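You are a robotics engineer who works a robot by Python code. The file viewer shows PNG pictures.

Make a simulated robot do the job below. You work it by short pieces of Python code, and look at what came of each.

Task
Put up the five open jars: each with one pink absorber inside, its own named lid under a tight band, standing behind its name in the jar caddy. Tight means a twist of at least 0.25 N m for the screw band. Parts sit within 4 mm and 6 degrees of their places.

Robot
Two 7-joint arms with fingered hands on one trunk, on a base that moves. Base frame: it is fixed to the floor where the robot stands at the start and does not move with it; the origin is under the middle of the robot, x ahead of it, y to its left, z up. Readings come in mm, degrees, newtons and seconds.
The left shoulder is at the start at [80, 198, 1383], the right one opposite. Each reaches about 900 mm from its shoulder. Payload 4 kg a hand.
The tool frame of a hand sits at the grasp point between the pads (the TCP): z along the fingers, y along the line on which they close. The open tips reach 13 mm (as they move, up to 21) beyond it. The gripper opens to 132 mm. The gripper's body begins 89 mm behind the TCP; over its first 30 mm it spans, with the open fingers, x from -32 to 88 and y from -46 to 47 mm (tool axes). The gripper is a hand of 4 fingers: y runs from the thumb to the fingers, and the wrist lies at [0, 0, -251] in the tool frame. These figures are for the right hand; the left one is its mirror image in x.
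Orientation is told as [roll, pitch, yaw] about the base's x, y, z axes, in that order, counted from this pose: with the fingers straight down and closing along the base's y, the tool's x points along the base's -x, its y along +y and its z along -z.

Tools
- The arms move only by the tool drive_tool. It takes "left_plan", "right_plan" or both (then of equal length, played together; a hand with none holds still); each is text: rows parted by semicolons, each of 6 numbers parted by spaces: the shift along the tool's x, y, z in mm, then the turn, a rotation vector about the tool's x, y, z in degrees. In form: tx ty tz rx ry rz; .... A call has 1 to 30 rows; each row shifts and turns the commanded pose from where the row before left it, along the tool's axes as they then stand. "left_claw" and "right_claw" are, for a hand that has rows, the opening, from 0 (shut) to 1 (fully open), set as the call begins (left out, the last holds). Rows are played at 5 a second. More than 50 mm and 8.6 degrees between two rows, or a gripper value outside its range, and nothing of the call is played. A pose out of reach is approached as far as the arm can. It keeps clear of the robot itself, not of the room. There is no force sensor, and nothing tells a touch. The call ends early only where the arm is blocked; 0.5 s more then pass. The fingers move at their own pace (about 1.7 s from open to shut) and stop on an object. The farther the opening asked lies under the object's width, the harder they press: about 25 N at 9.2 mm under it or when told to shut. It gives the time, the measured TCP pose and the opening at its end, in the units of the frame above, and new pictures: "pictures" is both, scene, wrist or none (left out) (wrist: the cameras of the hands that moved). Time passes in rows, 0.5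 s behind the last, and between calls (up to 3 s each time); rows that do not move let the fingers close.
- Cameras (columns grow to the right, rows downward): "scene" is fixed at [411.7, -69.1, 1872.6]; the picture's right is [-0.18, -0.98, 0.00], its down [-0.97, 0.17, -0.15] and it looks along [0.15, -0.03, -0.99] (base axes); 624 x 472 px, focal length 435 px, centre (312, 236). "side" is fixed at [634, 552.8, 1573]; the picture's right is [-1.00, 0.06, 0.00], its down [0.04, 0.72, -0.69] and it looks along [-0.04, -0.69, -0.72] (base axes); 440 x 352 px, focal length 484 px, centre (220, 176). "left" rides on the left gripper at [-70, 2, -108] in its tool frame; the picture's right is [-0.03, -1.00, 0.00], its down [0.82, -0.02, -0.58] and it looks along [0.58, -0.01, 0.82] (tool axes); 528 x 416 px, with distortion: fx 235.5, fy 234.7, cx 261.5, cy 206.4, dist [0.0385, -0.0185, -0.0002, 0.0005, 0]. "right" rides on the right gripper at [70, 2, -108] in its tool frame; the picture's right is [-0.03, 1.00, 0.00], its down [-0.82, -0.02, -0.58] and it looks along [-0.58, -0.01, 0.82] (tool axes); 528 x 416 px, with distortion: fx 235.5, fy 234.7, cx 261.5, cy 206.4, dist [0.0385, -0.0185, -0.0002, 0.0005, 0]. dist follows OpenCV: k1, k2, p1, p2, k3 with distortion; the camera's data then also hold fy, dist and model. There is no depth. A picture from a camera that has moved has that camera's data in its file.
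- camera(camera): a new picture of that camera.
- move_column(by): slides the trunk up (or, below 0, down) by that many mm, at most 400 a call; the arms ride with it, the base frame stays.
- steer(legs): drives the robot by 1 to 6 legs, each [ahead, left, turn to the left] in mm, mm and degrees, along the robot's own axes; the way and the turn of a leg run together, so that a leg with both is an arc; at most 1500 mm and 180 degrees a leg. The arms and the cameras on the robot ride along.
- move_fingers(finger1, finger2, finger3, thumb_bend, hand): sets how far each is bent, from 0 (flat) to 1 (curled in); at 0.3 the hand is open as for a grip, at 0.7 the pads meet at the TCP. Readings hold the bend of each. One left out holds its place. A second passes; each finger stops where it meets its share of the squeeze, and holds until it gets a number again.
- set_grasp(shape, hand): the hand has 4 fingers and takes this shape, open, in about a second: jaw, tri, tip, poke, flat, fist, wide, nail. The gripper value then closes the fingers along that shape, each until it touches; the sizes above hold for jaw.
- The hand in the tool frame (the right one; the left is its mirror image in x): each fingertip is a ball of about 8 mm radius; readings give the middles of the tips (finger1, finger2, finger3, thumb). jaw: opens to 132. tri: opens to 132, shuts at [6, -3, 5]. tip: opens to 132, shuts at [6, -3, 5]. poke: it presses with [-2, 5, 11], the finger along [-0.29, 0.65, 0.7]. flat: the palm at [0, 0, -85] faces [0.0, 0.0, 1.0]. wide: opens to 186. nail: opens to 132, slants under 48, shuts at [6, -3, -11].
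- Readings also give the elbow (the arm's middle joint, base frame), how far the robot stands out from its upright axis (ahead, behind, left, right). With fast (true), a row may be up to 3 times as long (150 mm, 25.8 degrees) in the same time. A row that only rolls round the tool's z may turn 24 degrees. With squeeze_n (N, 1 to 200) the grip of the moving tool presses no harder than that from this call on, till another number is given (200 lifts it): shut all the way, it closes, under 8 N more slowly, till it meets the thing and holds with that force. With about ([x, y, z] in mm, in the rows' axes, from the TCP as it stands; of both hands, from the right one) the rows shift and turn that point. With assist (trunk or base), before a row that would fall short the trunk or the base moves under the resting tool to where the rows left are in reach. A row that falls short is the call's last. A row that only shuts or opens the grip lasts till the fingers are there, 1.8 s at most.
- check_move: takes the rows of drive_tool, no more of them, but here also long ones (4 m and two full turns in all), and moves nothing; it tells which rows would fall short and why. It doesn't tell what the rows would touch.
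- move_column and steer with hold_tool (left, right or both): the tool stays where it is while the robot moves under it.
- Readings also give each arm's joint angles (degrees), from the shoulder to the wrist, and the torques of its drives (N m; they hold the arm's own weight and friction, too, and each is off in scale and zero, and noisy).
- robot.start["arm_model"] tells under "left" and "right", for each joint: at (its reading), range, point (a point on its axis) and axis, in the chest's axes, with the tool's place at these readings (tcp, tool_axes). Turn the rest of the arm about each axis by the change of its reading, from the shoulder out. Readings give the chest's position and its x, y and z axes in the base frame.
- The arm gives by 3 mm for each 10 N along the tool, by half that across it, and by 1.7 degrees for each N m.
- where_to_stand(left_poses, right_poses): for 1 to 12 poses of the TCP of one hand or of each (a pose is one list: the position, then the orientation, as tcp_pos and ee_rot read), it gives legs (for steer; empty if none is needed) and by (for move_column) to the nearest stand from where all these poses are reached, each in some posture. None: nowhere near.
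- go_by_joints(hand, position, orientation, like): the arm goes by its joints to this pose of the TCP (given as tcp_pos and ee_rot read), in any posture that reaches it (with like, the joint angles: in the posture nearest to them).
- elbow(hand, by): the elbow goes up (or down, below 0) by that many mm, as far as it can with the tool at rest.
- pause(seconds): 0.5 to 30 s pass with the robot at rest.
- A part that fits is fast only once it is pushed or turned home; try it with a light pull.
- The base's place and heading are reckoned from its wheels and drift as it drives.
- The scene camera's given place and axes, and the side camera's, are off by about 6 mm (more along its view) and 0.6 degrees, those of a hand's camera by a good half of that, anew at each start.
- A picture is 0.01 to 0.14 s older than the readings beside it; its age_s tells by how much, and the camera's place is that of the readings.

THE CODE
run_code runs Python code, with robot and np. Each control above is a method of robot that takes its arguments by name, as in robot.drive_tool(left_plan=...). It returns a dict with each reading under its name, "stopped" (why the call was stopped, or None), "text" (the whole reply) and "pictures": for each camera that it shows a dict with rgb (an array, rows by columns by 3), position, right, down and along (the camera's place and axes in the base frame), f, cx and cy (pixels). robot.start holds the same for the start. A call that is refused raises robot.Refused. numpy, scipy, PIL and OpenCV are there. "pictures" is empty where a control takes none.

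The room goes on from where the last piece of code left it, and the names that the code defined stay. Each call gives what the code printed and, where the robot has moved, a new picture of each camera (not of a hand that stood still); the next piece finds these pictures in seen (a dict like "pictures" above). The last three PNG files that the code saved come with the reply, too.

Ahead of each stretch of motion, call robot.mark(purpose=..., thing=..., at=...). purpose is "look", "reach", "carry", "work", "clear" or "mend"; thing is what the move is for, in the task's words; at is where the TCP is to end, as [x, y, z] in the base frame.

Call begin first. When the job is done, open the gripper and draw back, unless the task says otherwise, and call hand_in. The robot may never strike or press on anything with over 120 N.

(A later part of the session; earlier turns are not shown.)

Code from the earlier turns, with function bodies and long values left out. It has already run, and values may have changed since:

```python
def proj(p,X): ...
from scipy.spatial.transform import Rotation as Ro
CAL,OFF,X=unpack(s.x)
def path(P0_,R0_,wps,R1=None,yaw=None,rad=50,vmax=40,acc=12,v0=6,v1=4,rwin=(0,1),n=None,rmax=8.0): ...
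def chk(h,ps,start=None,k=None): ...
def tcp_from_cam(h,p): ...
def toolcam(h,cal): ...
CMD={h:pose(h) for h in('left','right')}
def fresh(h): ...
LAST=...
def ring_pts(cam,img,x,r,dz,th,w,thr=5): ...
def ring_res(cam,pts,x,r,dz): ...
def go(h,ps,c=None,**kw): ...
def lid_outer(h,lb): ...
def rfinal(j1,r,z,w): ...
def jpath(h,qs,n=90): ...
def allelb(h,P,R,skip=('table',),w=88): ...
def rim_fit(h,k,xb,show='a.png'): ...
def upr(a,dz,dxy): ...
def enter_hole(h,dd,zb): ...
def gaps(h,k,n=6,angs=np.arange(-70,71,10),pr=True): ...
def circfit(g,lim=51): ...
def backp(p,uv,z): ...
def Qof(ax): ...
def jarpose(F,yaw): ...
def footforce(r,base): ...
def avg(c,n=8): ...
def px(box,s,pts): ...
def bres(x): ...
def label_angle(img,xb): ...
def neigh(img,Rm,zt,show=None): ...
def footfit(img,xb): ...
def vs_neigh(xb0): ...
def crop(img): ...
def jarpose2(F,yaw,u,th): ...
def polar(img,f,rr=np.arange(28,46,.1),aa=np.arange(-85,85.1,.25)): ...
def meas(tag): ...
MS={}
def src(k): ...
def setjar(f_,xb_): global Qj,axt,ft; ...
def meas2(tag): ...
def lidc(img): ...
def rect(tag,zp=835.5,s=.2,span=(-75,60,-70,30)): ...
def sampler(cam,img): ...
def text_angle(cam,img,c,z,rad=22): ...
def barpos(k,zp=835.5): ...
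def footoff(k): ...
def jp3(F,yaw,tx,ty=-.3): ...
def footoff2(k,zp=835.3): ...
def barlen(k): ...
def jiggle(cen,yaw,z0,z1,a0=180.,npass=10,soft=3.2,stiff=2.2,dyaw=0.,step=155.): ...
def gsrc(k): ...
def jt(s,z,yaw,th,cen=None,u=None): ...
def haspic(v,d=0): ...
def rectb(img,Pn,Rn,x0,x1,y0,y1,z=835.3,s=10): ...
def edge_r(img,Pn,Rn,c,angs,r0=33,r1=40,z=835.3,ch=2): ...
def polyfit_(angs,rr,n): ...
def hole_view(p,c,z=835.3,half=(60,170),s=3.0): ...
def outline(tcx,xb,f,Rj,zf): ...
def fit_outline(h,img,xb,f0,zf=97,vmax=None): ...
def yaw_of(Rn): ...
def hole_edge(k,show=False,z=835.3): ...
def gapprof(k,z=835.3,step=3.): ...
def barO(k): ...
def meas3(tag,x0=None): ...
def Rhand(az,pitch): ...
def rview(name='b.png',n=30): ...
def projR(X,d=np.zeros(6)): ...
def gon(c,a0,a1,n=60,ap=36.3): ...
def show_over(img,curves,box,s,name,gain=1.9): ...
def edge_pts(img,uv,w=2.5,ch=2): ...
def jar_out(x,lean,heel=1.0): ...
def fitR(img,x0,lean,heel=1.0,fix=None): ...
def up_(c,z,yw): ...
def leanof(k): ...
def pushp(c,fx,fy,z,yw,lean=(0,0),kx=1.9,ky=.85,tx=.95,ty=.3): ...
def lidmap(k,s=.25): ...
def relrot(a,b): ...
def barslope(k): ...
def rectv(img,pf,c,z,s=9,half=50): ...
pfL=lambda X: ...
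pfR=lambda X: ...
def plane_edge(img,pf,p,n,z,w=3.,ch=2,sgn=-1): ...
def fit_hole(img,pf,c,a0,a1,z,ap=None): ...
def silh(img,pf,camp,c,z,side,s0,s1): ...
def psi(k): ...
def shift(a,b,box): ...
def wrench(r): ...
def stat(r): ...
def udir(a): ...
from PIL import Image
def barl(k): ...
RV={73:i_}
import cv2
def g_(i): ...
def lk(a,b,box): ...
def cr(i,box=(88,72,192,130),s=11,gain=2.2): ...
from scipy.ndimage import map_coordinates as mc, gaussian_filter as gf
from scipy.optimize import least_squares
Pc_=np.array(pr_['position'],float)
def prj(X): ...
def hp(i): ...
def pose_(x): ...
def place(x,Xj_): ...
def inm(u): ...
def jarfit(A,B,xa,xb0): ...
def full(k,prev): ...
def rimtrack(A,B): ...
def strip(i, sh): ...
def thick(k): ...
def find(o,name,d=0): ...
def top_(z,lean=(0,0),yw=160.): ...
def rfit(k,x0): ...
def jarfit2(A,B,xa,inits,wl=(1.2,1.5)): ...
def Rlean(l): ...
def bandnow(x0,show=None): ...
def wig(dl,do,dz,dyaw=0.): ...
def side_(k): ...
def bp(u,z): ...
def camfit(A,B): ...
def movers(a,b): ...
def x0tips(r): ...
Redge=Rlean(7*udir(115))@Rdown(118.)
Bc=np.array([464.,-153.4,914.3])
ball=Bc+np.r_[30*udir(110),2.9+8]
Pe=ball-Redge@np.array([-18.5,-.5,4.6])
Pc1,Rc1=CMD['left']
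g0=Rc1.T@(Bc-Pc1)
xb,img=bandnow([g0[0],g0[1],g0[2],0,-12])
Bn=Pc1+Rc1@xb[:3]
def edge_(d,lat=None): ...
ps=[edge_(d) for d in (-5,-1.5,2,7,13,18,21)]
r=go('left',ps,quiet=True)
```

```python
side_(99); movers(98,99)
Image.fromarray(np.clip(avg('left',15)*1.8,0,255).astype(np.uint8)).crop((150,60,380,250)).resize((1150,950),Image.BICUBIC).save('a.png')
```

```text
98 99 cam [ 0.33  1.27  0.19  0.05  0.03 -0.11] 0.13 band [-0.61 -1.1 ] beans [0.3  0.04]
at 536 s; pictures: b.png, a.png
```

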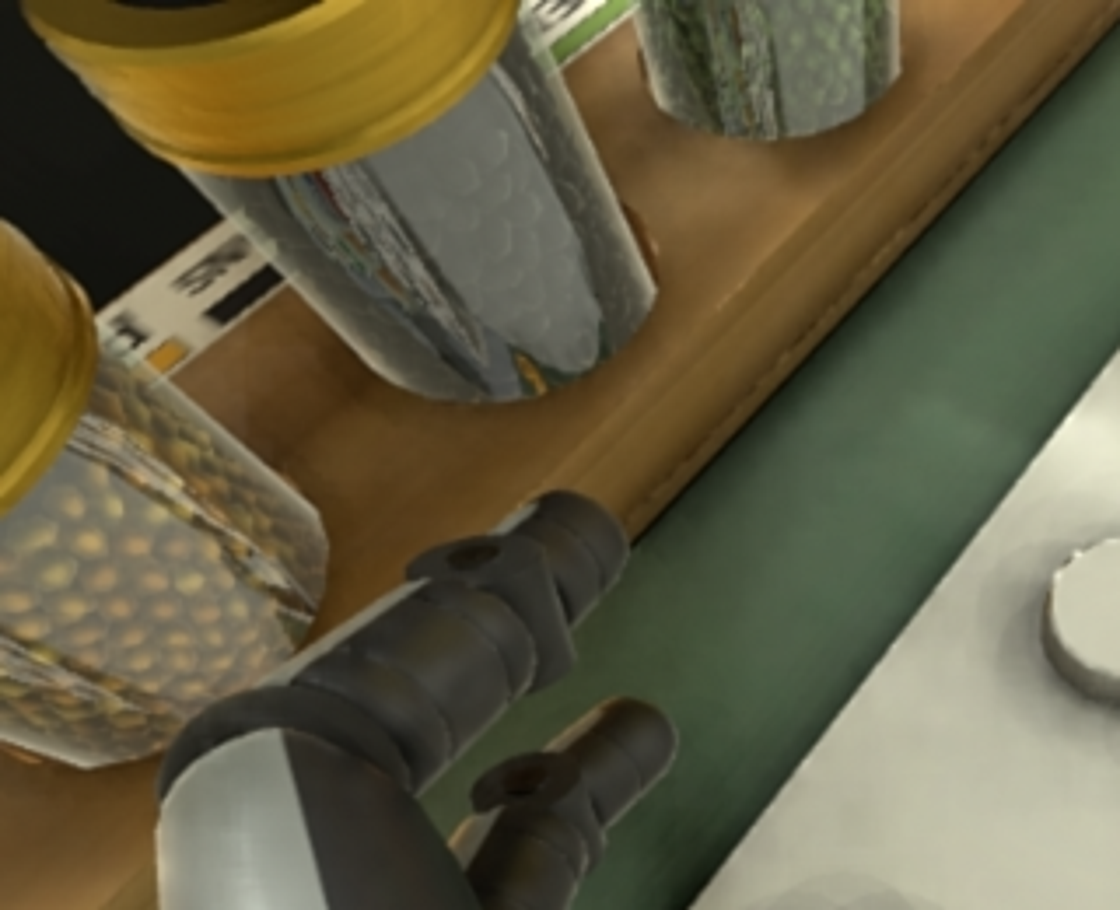

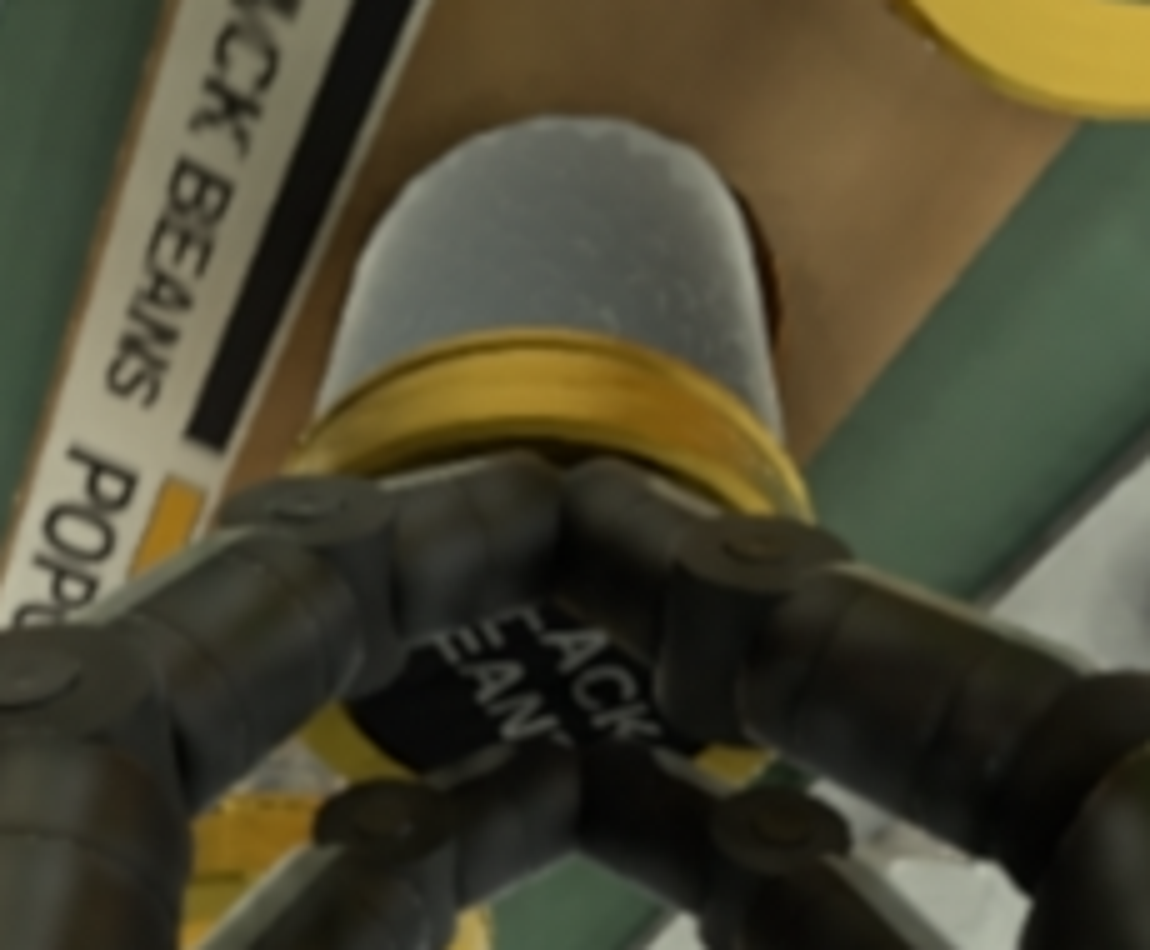

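```python
robot.mark(purpose='work',thing='press the black beans jar level and home in the jar caddy',at=[461,-136,923])
def edge2(d): return Pe+np.r_[max(d,0)*.36*udir(112)+[-.3,-.5],-d],Redge
try:
    r=go('left',[edge2(d) for d in (31,36,26,14)],quiet=True); stat(r); print(r['left_grip_width'],r['left_fingertips'],r['left_tcp_pos'],CMD['left'][0].round(1),r['left_ee_rot'])
except RuntimeError as e:
    r=LAST; print(e)
```

```text
t 536.3 stopped stopped in row 2 (left hand): the arm was blocked; the commanded pose is now the measured one chest [194.9, -158.2, 1304.3]
  left [464.6, -139.7, 933.3] [0.1, 7.0, 118.3] err [5.1, -2.7, 15.3] [0.12, -0.24, 0.31] w 0.0 
    q [-40.7, -51.2, 68.8, 104.7, 69.5, -155.6, -42.9] tq [0.77, 0.02, 4.51, 4.06, -0.55, -1.01, -0.3] 
    tips [[-18.0, 7.8, 4.4], [18.1, 4.6, 5.5], [18.4, -5.0, 5.2], [-17.7, -1.5, 3.8]]
stopped: stopped in row 2 (left hand): the arm was blocked; the commanded pose is now the measured one
at 536 s; pictures: scene, right, side
```

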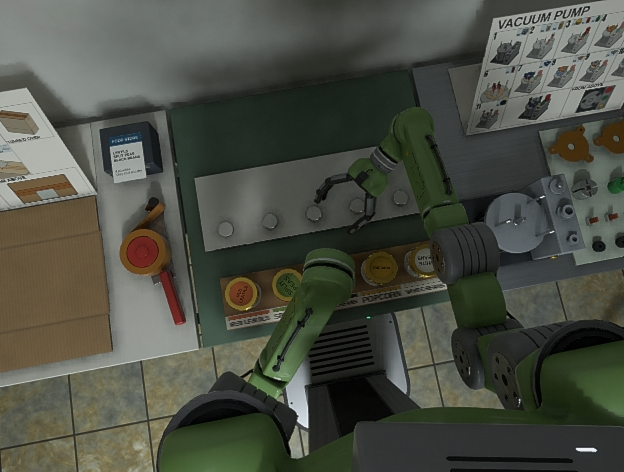

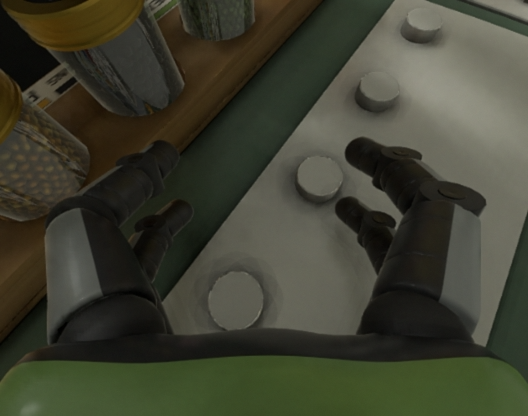

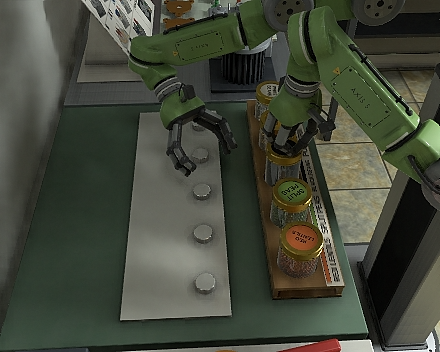

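```python
side_(100); movers(98,100)
Image.fromarray(np.clip(avg('left',15)*1.8,0,255).astype(np.uint8)).crop((150,60,380,250)).resize((1150,950),Image.BICUBIC).save('a.png')
```

```text
98 100 cam [-0.63 -0.89  0.61 -0.   -0.03 -0.08] 0.17 band [-0.43 -1.91] beans [ 0.16 -0.03]
at 536 s; pictures: b.png, a.png
```

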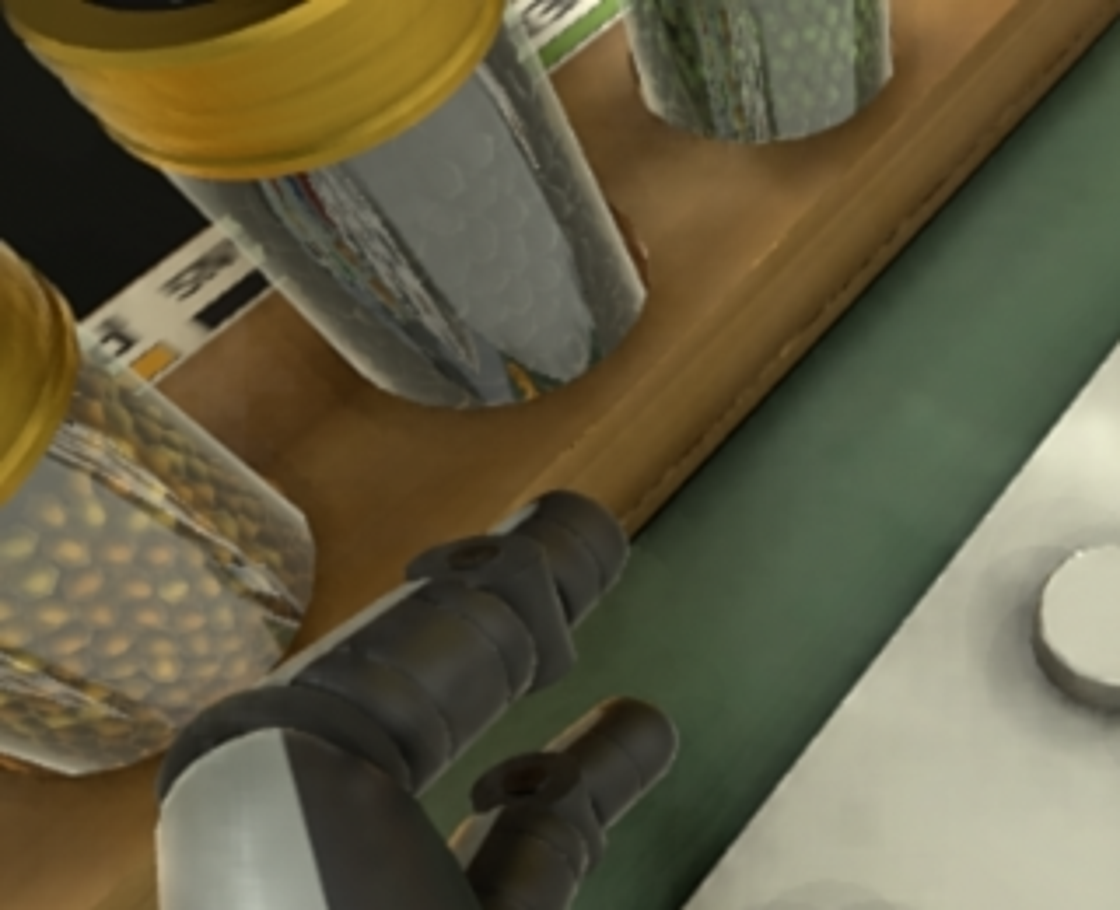

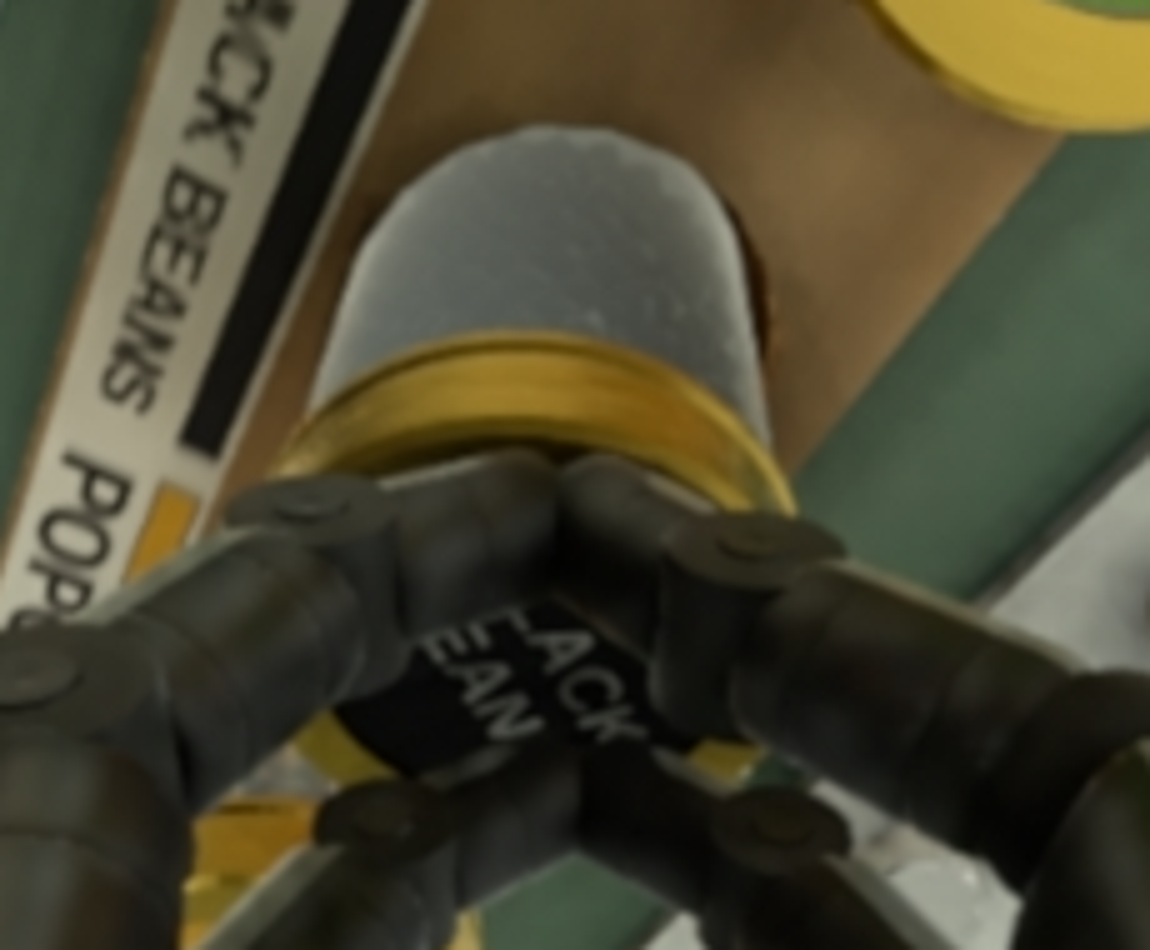

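```python
p0=fresh('left'); Pn,Rn=tcp_from_cam('left',p0); print(Pn.round(1),CMD['left'][0],Ro.from_matrix(Rn@CMD['left'][1].T).as_rotvec(degrees=True).round(2),Ro.from_matrix(Rn@Redge.T).as_rotvec(degrees=True).round(2))
# jar pose from the right camera: body outline and band edges
def edgepts(g,P,N,w=3.,sign=0):
    t=np.linspace(-w,w,int(8*w)+1); U=P[:,None]+t[None,:,None]*N[:,None]
    pr=np.stack([mc(g[...,c],[U[...,1],U[...,0]],order=1) for c in range(3)],-1); d=np.linalg.norm(np.gradient(pr,axis=1),axis=-1)
    i=d.argmax(1); wt=np.clip(d-.6*d.max(1,keepdims=True),0,None)*(np.abs(t[None]-t[i][:,None])<1.3); return (wt@t)/wt.sum(1),d.max(1)
def model_r(x,cam):
    top=x[:3]; Rm=Rlean(x[3:5]); out=[]
    def circ(rad,h,a0,a1,n): a=np.radians(np.linspace(a0,a1,n)); return top+np.c_[rad*np.cos(a),rad*np.sin(a),np.full(n,h)]@Rm.T
    out.append(circ(35.2,-16.3,285,375,30)); out.append(circ(26.64,0,315,345,8))
    ax=Rm[:,2]; v=Pc_-top; v-=ax*(v@ax); D=np.linalg.norm(v); v/=D; w=np.cross(ax,v); c=35/D; s=np.sqrt(1-c*c)
    for sg,h0,h1 in((1,-45,-72),(-1,-52,-72)): out.append(top+35*(c*v+sg*s*w)+np.linspace(h0,h1,16)[:,None]*ax)
    return [cam(o) for o in out]
def jarR(k,x0,ref=98,show=None):
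    p,f,e=camfit(RV[ref],RV[k]) if k!=ref else (np.zeros(6),None,0)
    cam=lambda X:prj((X-Pc_)@Ro.from_rotvec(np.radians(p[3:])).as_matrix().T+Pc_+p[:3])
    if show:
        im=np.array(Image.fromarray(np.clip(RV[k]*1.9,0,255).astype(np.uint8)).crop((0,0,240,140)).resize((1200,700),Image.BICUBIC))
        for o in model_r(np.array(x0,float),cam):
            for u in o: cv2.circle(im,tuple(np.round((u+.5)*5).astype(int).tolist()),2,(255,0,0),-1)
        Image.fromarray(im).save(show)
    return cam
jarR(98,[463.8,-153.3,914.3,.5,-5.2],show='a.png')
```

```text
[ 463.6 -139.4  931.8] [ 464.6 -139.7  933.3] [-0.05 -0.04 -0.11] [ 0.07 -0.27  0.2 ]
at 536 s; pictures: a.png
```

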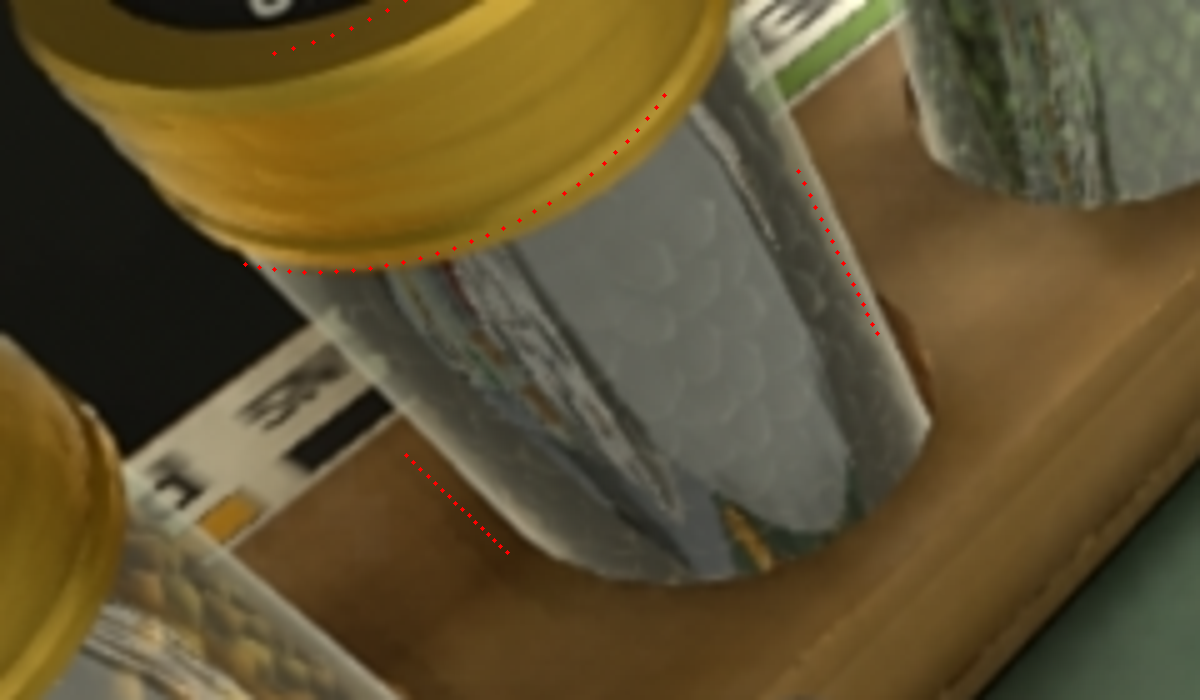

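```python
def fitR(k,x0,ref=98,prior=None,show=None):
    cam=jarR(k,x0,ref); x=np.array(x0,float); g=RV[k]
    for w in (5,3.5,2.5,2,2):
        Ms=model_r(x,cam); T=[]
        for o in Ms:
            d=np.gradient(o,axis=0); N=np.c_[d[:,1],-d[:,0]]; N/=np.linalg.norm(N,axis=1)[:,None]
            t,s=edgepts(g,o,N,w); T.append((o+N*t[:,None],N))
        def res(y):
            rr=np.concatenate([((o-E)*N).sum(1) for o,(E,N) in zip(model_r(y,cam),T)])/.15
            rim=y[:3]-Rlean(y[3:5])[:,2]*80
            return np.r_[rr,((rim[:2]-prior)/.1 if prior is not None else (y[3:5]-np.array(x0[3:5]))/.02)]
        s=least_squares(res,x,loss='soft_l1'); x=s.x
    if show: jarR(k,x,ref,show)
    return x,(x[:3]-Rlean(x[3:5])[:,2]*80)[:2],np.abs(s.fun).mean()*.15
x98,rim98,e=fitR(98,[465.5,-151.3,914.3,.3,-5.2],show='a.png'); print(x98.round(2),rim98.round(2),round(e,2))
for k in (88,90,92,93,98,99,100):
    x,rm,e=fitR(k,x98,prior=rim98); print(k,(x-x98).round(2),x[3:].round(2),round(e,2))
```

```text
[ 4.6091e+02 -1.4852e+02  9.1038e+02  3.0000e-01 -5.1000e+00] [ 460.49 -141.42] 0.33
88 [10.14 -7.01  8.42  7.97 -4.73] [ 8.27 -9.82] 0.49
90 [-4.69  2.32 -5.9  -3.46  1.6 ] [-3.15 -3.49] 0.35
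92 [-2.65 -0.48 -2.53 -1.92 -0.64] [-1.62 -5.73] 0.71
93 [-3.64  1.52 -4.53 -2.69  1.03] [-2.38 -4.06] 0.4
98 [-3.58  1.94 -3.53 -2.81  1.33] [-2.5  -3.76] 0.34
Traceback (most recent call last):
  File "code576", line 17, in <module>
    x,rm,e=fitR(k,x98,prior=rim98); print(k,(x-x98).round(2),x[3:].round(2),round(e,2))
           ~~~~^^^^^^^^^^^^^^^^^^^
  File "code576", line 12, in fitR
    s=least_squares(res,x,loss='soft_l1'); x=s.x
ValueError: Residuals are not finite in the initial point.
at 536 s; pictures: a.png
```

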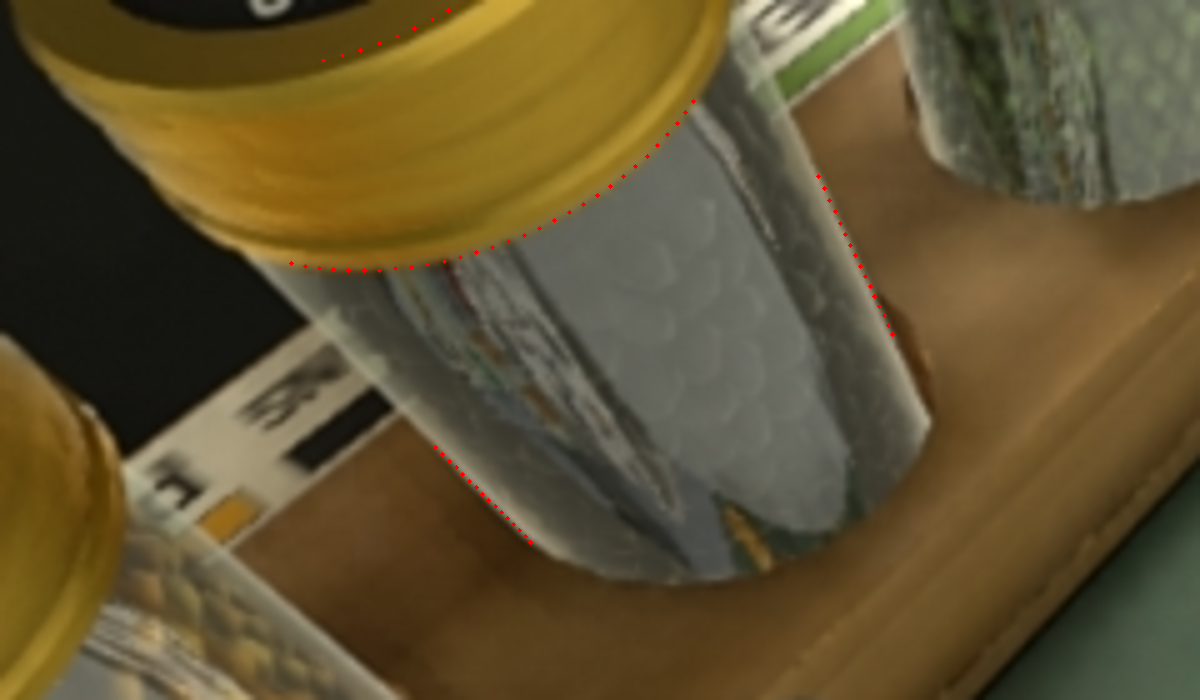

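```python
def fitR2(k,x0,rim0,ref=98):
    cam=jarR(k,x0,ref); g=RV[k]; l=np.array(x0[3:5],float)
    def mk(l): return np.r_[np.r_[rim0,x0[2]-80*np.cos(np.radians(5.1))]+Rlean(l)[:,2]*80,l]
    for w in (5,3.5,2.5,2,2):
        Ms=model_r(mk(l),cam); T=[]
        for j,o in enumerate(Ms):
            if j==1: T.append(None); continue
            d=np.gradient(o,axis=0); N=np.c_[d[:,1],-d[:,0]]; N/=np.linalg.norm(N,axis=1)[:,None]
            t,s=edgepts(g,o,N,w); T.append((o+N*np.nan_to_num(t)[:,None],N))
        s=least_squares(lambda y:np.concatenate([((o-t[0])*t[1]).sum(1) for o,t in zip(model_r(mk(y),cam),T) if t is not None])/.15,l,loss='soft_l1'); l=s.x
    return l,np.abs(s.fun).mean()*.15
for k in (88,89,90,91,92,93,94,95,97,98,99,100):
    l,e=fitR2(k,x98,rim98); print(k,l.round(2),round(np.linalg.norm(l),2),round(np.degrees(np.arctan2(l[1],l[0]))%360),round(e,2))
```

```text
88 [ 0.65 -6.77] 6.8 275 0.44
89 [ 0.11 -6.38] 6.38 271 0.53
90 [ 0.34 -6.23] 6.24 273 0.47
91 [ 1.09 -5.54] 5.65 281 0.29
92 [ 0.96 -5.81] 5.89 279 0.35
93 [-0.06 -6.32] 6.32 269 0.47
94 [ 0.54 -5.11] 5.14 276 0.28
95 [ 0.39 -5.07] 5.09 274 0.35
97 [ 0.53 -5.23] 5.26 276 0.27
98 [ 0.3  -5.04] 5.05 273 0.13
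99 [ 0.01 -4.51] 4.51 270 0.17
100 [-0.3  -4.42] 4.43 266 0.23
at 536 s; pictures: none, as the robot has not moved
```

```python
robot.mark(purpose='work',thing='press the black beans jar level and home in the jar caddy',at=[470,-133,923])
CMD['left']=(np.array([464.1,-139.5,932.6]),CMD['left'][1])
Pe2=np.array([470.5,-138.,932.])
def edge3(d): return Pe2+np.r_[max(d,0)*.36*udir(118),-d],Redge
ps=[(np.array([466.,-139,935]),Redge),edge3(-3),edge3(0),edge3(5),edge3(11),edge3(16),edge3(19),edge3(20)]+[edge3(20)]*14
r=go('left',ps,quiet=True); stat(r); print(r['left_grip_width'],r['left_fingertips'],r['left_tcp_pos'],CMD['left'][0].round(1),r['left_ee_rot'])
```

```text
t 540.8 F [ 2.4 -1.1 53.4] Mz -0.04 z 931.0 ez 19.0 twist 0.02 yaw 117.8
0.0 [[-18.8, 8.5, 3.2], [18.1, 4.6, 5.5], [18.4, -5.0, 5.2], [-18.2, -0.6, 2.5]] [471.5, -136.7, 931.0] [ 467.1 -131.6  912. ] [-0.5, 7.4, 117.8]
at 541 s; pictures: scene, left, side
```

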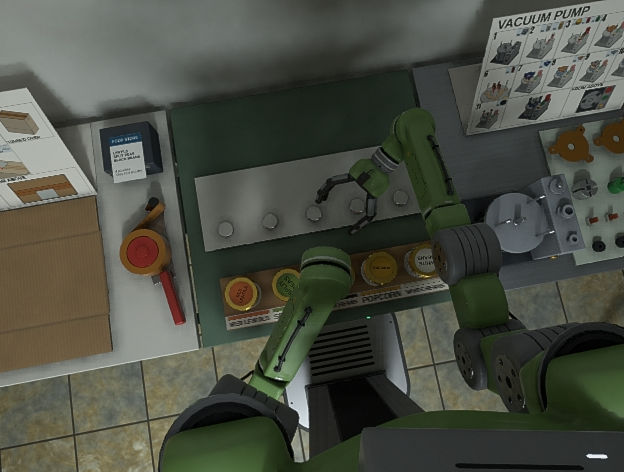

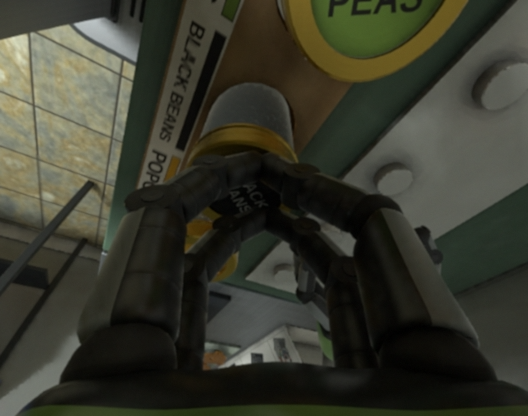

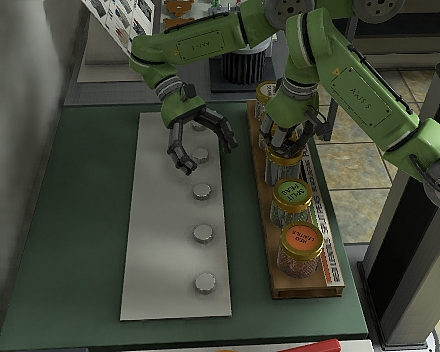

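```python
side_(101); movers(98,101); l,e=fitR2(101,x98,rim98); print(l.round(2),round(e,2))
Image.fromarray(np.clip(avg('left',15)*1.8,0,255).astype(np.uint8)).crop((150,60,380,250)).resize((1150,950),Image.BICUBIC).save('a.png')
```

```text
98 101 cam [ 0.98  0.92 -0.06  0.01  0.08 -0.15] 0.15 band [-1.08 -3.16] beans [0.7 0.2]
[-0.45 -3.84] 0.18
at 541 s; pictures: b.png, a.png
```

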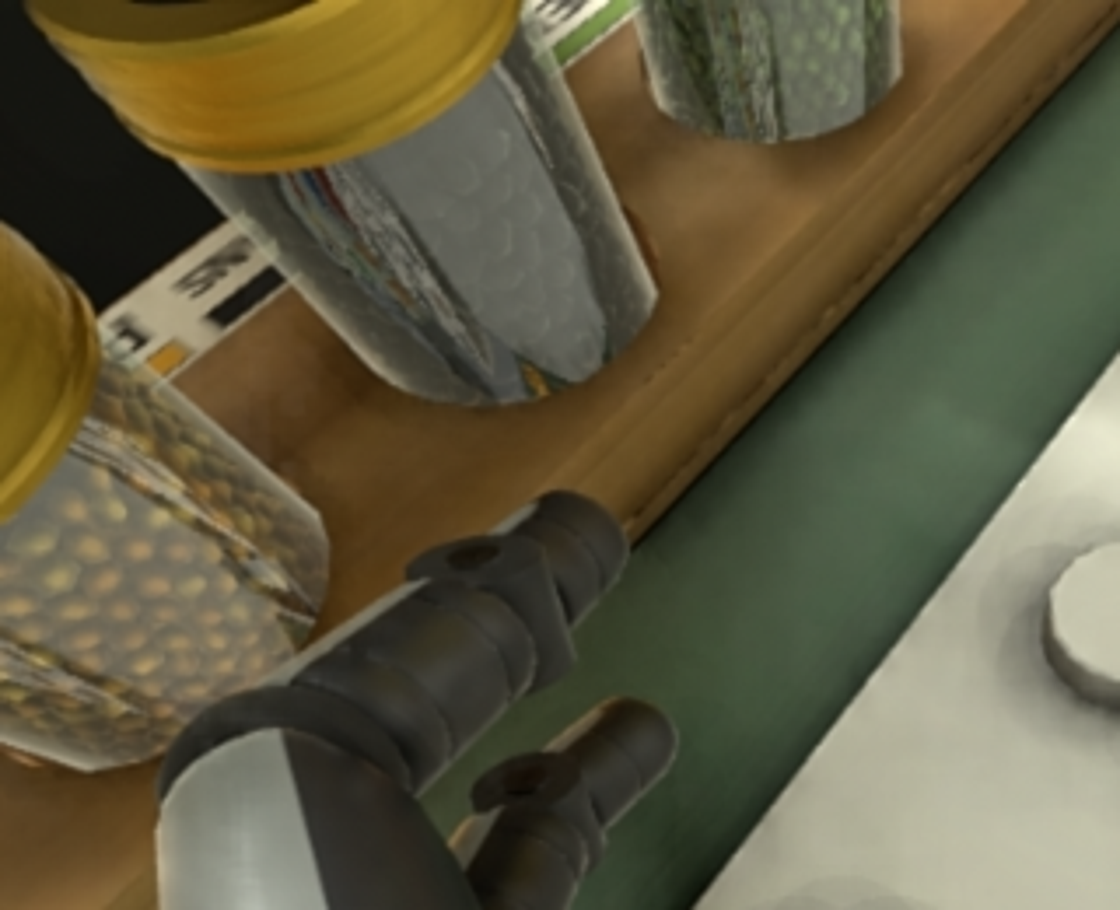

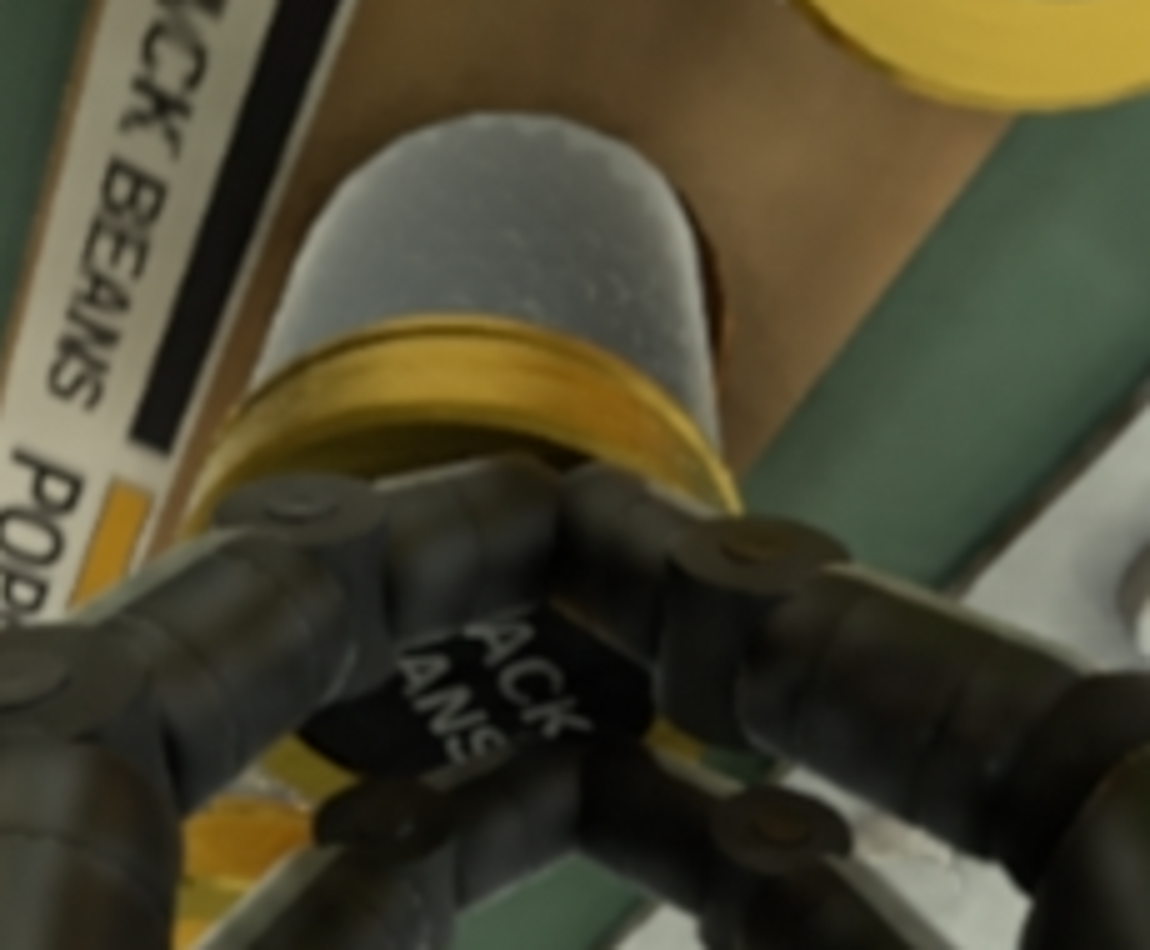

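```python
r=robot.pause(seconds=8); stat(r); print(r['left_fingertips'],r['left_tcp_pos'])
side_(102); movers(101,102); l,e=fitR2(102,x98,rim98); print(l.round(2),round(e,2))
```

```text
t 548.8 F [ 1.4 -0.3 54.6] Mz -0.03 z 931.0 ez 19.0 twist 0.02 yaw 117.8
[[-18.8, 8.5, 3.2], [18.1, 4.6, 5.5], [18.4, -5.0, 5.2], [-18.2, -0.6, 2.5]] [471.3, -136.5, 931.0]
101 102 cam [ 0.05  0.09 -0.14 -0.02  0.03 -0.02] 0.06 band [-0.01 -0.09] beans [-0.06 -0.14]
[-0.48 -3.87] 0.14
at 549 s; pictures: scene, side, b.png
```

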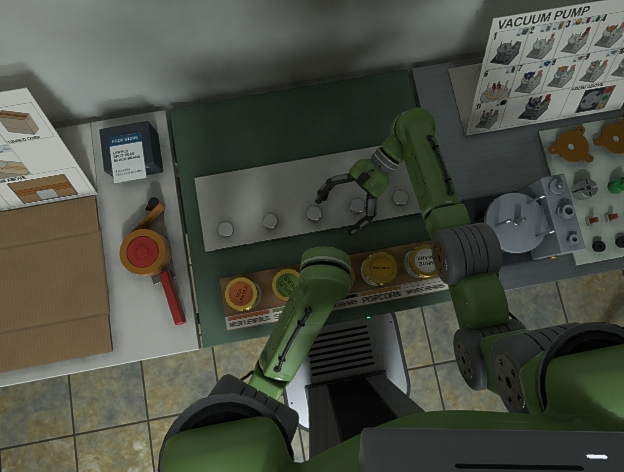

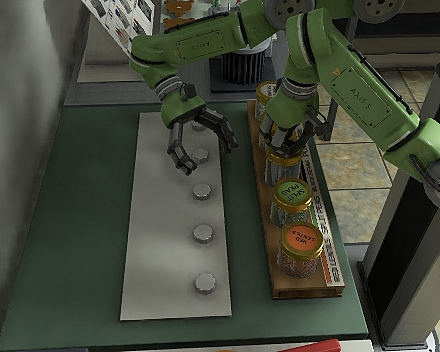

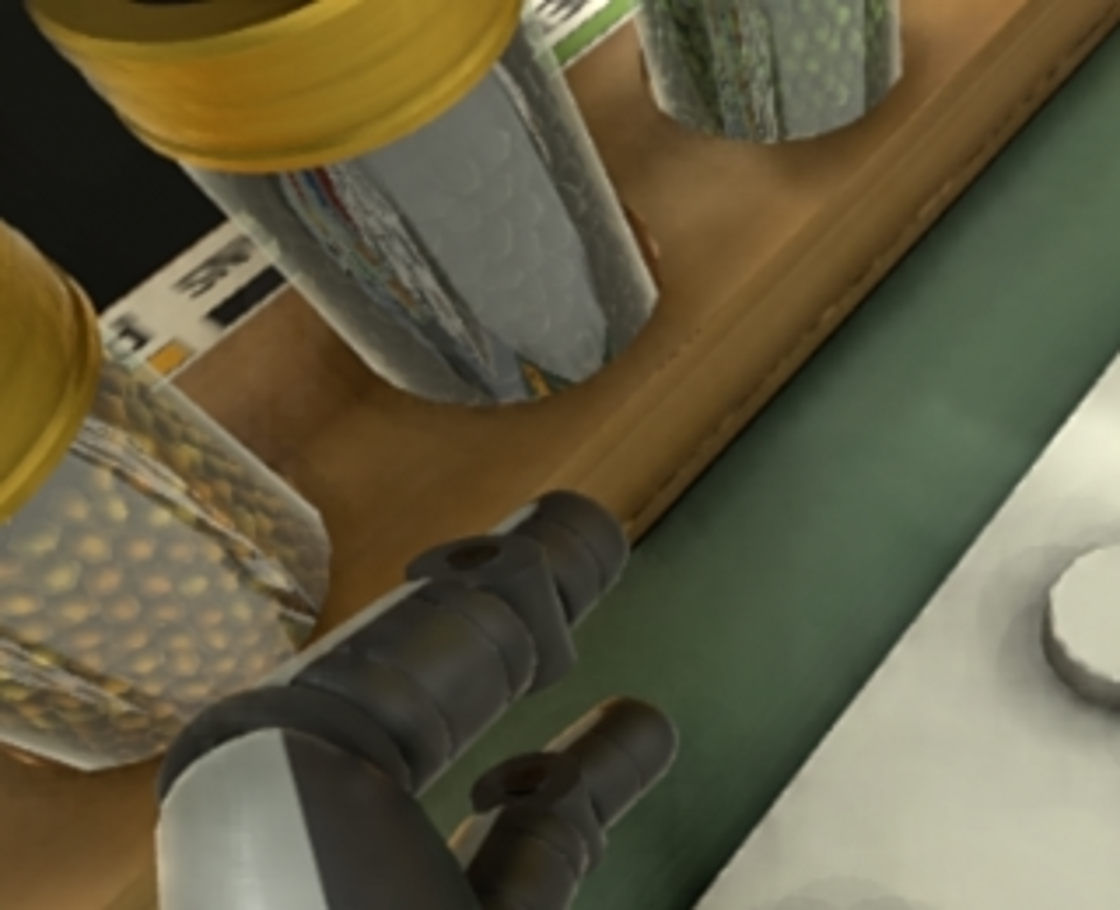

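```python
imgN=avg('left',30); pN=fresh('left'); PN,RN=tcp_from_cam('left',pN)
Image.fromarray(np.clip(imgN*1.8,0,255).astype(np.uint8)).resize((1320,1040),Image.BICUBIC).save('a.png')
print(PN.round(1), RN.T@(np.array([462.9,-40,908])-PN))
```

```text
[ 470.6 -136.1  931.4] [-91.04966607 -37.58108824  12.03956339]
at 549 s; pictures: a.png
```

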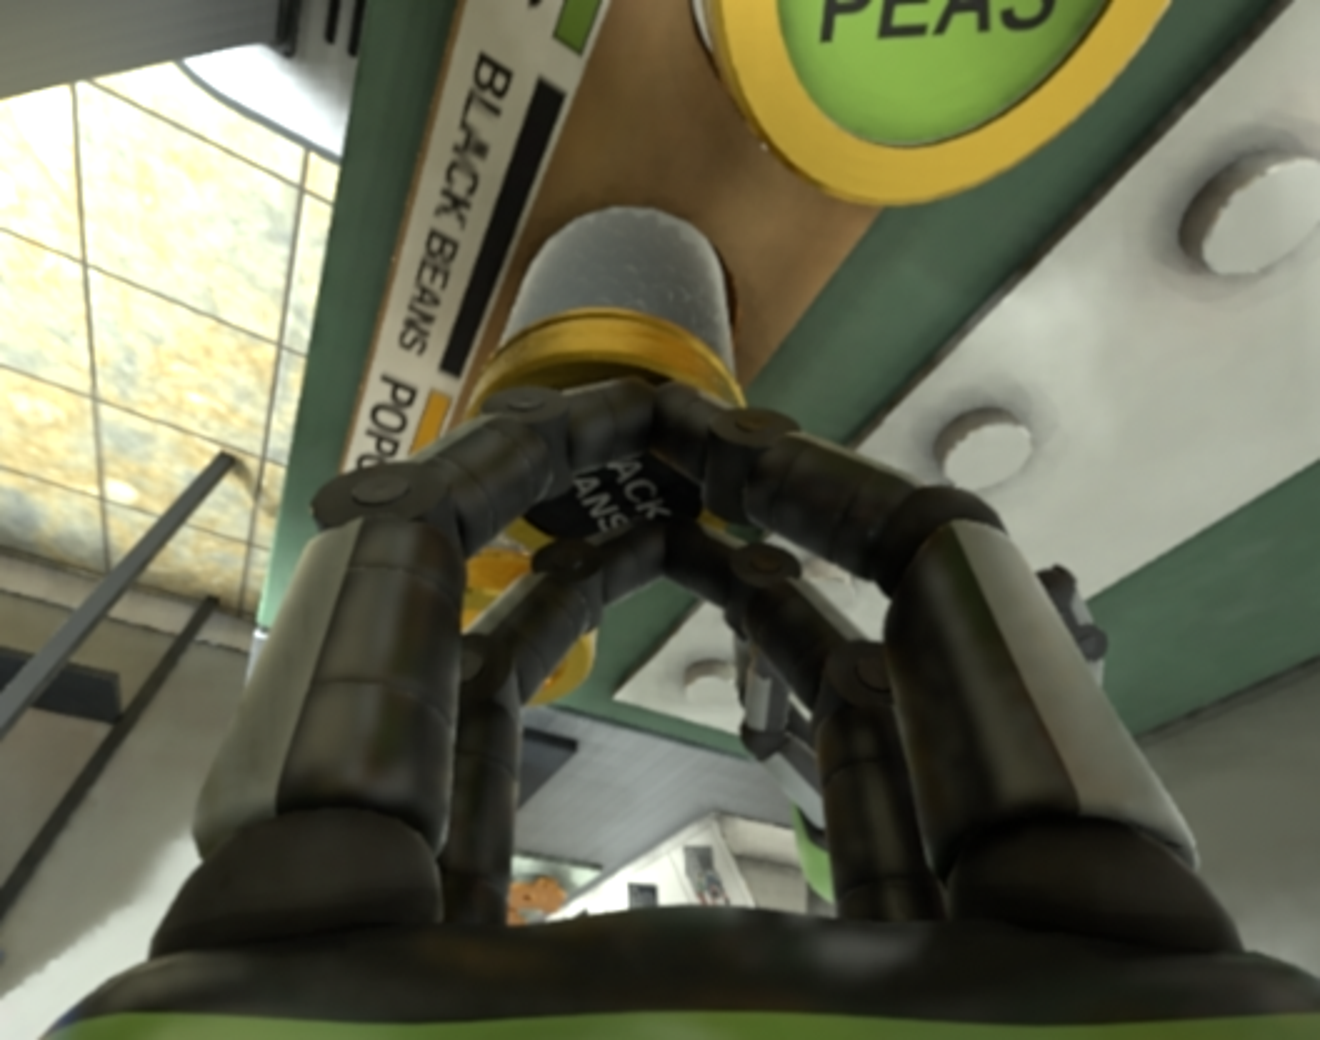

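```python
def nbr(img,Pn,Rn,B0,th=(0,360),show=None,fixlean=True):
    tcm=toolcam('left',CAL); tcm['rgb']=img; z=Rn.T@np.array([0,0,-1.]); rv=np.cross([0,0,1.],z); rv=np.degrees(rv/np.linalg.norm(rv)*np.arcsin(np.linalg.norm(rv)))
    x=np.r_[Rn.T@(np.array(B0)-Pn),rv[:2]]; t=np.radians(np.linspace(*th,70))
    for w in (6,4,2.5,1.5,1.5):
        a=proj(tcm,x[:3]+Ro.from_rotvec(np.radians([x[3],x[4],0])).apply(np.c_[26.64*np.cos(t),26.64*np.sin(t),0*t])); ok=(a[:,0]>8)&(a[:,0]<520)&(a[:,1]>8)
        E=ring_pts(tcm,img,x,26.64,0,t[ok],w)
        s=least_squares(lambda y:np.r_[ring_res(tcm,E,y,26.64,0),(y[3:]-rv[:2])*(10 if fixlean else .02)],x,loss='soft_l1',f_scale=.15); x=s.x
    return Pn+Rn@x[:3],np.abs(s.fun).mean(),len(E)
for k in (75,79,81,83,84,85):
    xb_,f,_,im_,Pn,Rn=MS[k]; G_,e,n=nbr(im_,Pn,Rn,[462.9,-41.8,908]); K_,e2,n2=nbr(im_,Pn,Rn,Pn+Rn@xb_[:3]); print(k,'G',G_.round(1),round(e,2),n,'K',K_.round(1),round(e2,2),'K band fit',(Pn+Rn@xb_[:3]).round(1))
print(nbr(imgN,PN,RN,[462.9,-40,908]))
```

```text
75 G [462.6 -42.1 910.3] 0.04 70 K [ 462.4 -144.1  933.3] 0.15 K band fit [ 461.8 -143.8  934.4]
79 G [463.3 -43.5 909.1] 0.04 66 K [ 462.  -150.7  928.1] 0.15 K band fit [ 461.  -150.4  930. ]
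81 G [464.9 -43.2 908.5] 0.04 70 K [ 463.6 -150.1  927.6] 0.13 K band fit [ 462.8 -149.8  929.2]
83 G [465.4 -41.9 909. ] 0.04 61 K [ 464.4 -149.1  928.2] 0.13 K band fit [ 463.3 -148.8  929.9]
84 G [464.4 -43.  909.2] 0.04 62 K [ 463.5 -150.   928.4] 0.13 K band fit [ 462.3 -149.5  930.4]
85 G [464.4 -40.8 908.2] 0.04 60 K [ 463.7 -147.8  927. ] 0.12 K band fit [ 462.8 -147.5  928.6]
(array([464.08631558, -39.75756373, 908.38152871]), np.float64(0.03855457277314828), 27)
at 549 s; pictures: none, as the robot has not moved
```

```python
def nbr2(img,Pn,Rn,B0,lean=(0,0),half=65,show=None,rings=('in','far')):
    tcm=toolcam('left',CAL); tcm['rgb']=img; z=Rn.T@(-Rlean(lean)[:,2]); rv=np.cross([0,0,1.],z); rv=np.degrees(rv/np.linalg.norm(rv)*np.arcsin(np.linalg.norm(rv)))
    x=np.r_[Rn.T@(np.array(B0)-Pn),rv[:2]]; v=x[:3]-tcm['position']; v=Ro.from_rotvec(np.radians([x[3],x[4],0])).inv().apply(v); a0=np.arctan2(v[1],v[0])
    S={'in':(26.64,0,a0+np.pi+np.radians(np.linspace(-80,80,30))),'far':(34.85,-.33,a0+np.radians(np.linspace(-half,half,30)))}
    for w in (6,4,2.5,1.5,1.5):
        E={}
        for k_ in rings:
            r_,dz,t=S[k_]; a=proj(tcm,x[:3]+Ro.from_rotvec(np.radians([x[3],x[4],0])).apply(np.c_[r_*np.cos(t),r_*np.sin(t),0*t])); ok=(a[:,0]>8)&(a[:,0]<520)&(a[:,1]>8)
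            E[k_]=ring_pts(tcm,img,x,r_,dz,t[ok],w)
        s=least_squares(lambda y:np.r_[np.concatenate([ring_res(tcm,E[k_],y,S[k_][0],S[k_][1]) for k_ in rings]),(y[3:]-rv[:2])*10],x,loss='soft_l1',f_scale=.15); x=s.x
    return (Pn+Rn@x[:3]).round(1),round(np.abs(s.fun).mean(),2),[len(v) for v in E.values()]
for k in (75,79,81,83,84,85):
    xb_,f,_,im_,Pn,Rn=MS[k]; print(k,'G',nbr2(im_,Pn,Rn,[463.9,-41.8,909]),'K',nbr2(im_,Pn,Rn,Pn+Rn@xb_[:3],half=50))
```

```text
75 G (array([462.7, -42. , 909.9]), np.float64(0.1), [30, 30]) K (array([ 462.4, -144.2,  933.2]), np.float64(0.21), [30, 30])
79 G (array([463.4, -43.3, 908.7]), np.float64(0.05), [30, 17]) K (array([ 462.1, -150.8,  927.7]), np.float64(0.2), [30, 30])
81 G (array([465. , -43.1, 908.2]), np.float64(0.05), [30, 18]) K (array([ 463.7, -150.2,  927.3]), np.float64(0.16), [30, 30])
83 G (array([465.5, -41.8, 908.7]), np.float64(0.09), [30, 15]) K (array([ 464.6, -149.2,  927.7]), np.float64(0.17), [30, 29])
84 G (array([464.5, -42.8, 908.9]), np.float64(0.13), [30, 15]) K (array([ 463.7, -150.1,  927.8]), np.float64(0.18), [30, 29])
85 G (array([464.6, -40.6, 907.8]), np.float64(0.06), [30, 16]) K (array([ 463.8, -148. ,  926.5]), np.float64(0.16), [30, 29])
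at 549 s; pictures: none, as the robot has not moved
```

```python
def edge4(d,lat): return Pe2+np.r_[lat*udir(112),-d],Redge
cyc=[(8,5),(3,3),(3,3.5),(11,8.5),(17,12),(17.5,12.5)]
ps=[edge4(*c) for c in cyc*3]
r=go('left',ps,quiet=True); stat(r); print(r['left_grip_width'],r['left_fingertips'],r['left_tcp_pos'],CMD['left'][0].round(1),r['left_ee_rot'])
```

```text
t 552.6 F [ 3.8 -6.1 45.8] Mz 0.09 z 932.5 ez 18.0 twist -0.11 yaw 117.8
0.0 [[-18.8, 8.5, 3.2], [18.1, 4.6, 5.5], [18.4, -5.0, 5.2], [-17.9, -0.8, 3.5]] [469.6, -134.9, 932.5] [ 465.8 -126.4  914.5] [-0.1, 8.1, 117.8]
at 553 s; pictures: scene, side
```

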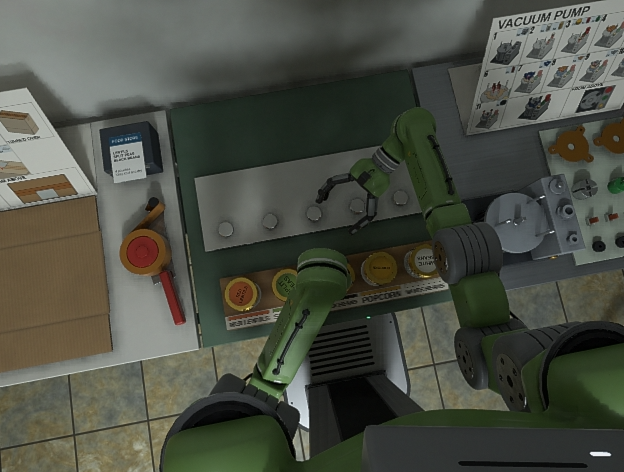

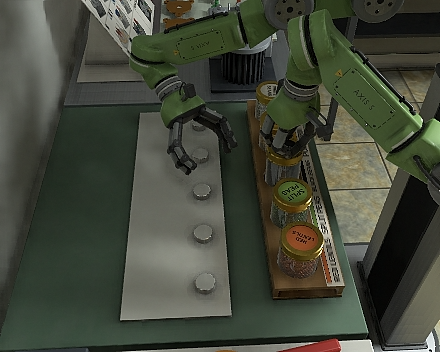

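```python
side_(103); movers(102,103); l,e=fitR2(103,np.r_[x98[:3],-.5,-3],rim98); print(l.round(2),round(e,2))
Image.fromarray(np.clip(avg('left',15)*1.8,0,255).astype(np.uint8)).crop((150,60,380,250)).resize((1150,950),Image.BICUBIC).save('a.png')
```

```text
102 103 cam [-0.7   1.49  0.14  0.01 -0.01  0.01] 0.14 band [-0.32 -0.11] beans [0.15 0.09]
[-0.63 -3.83] 0.17
at 553 s; pictures: b.png, a.png
```

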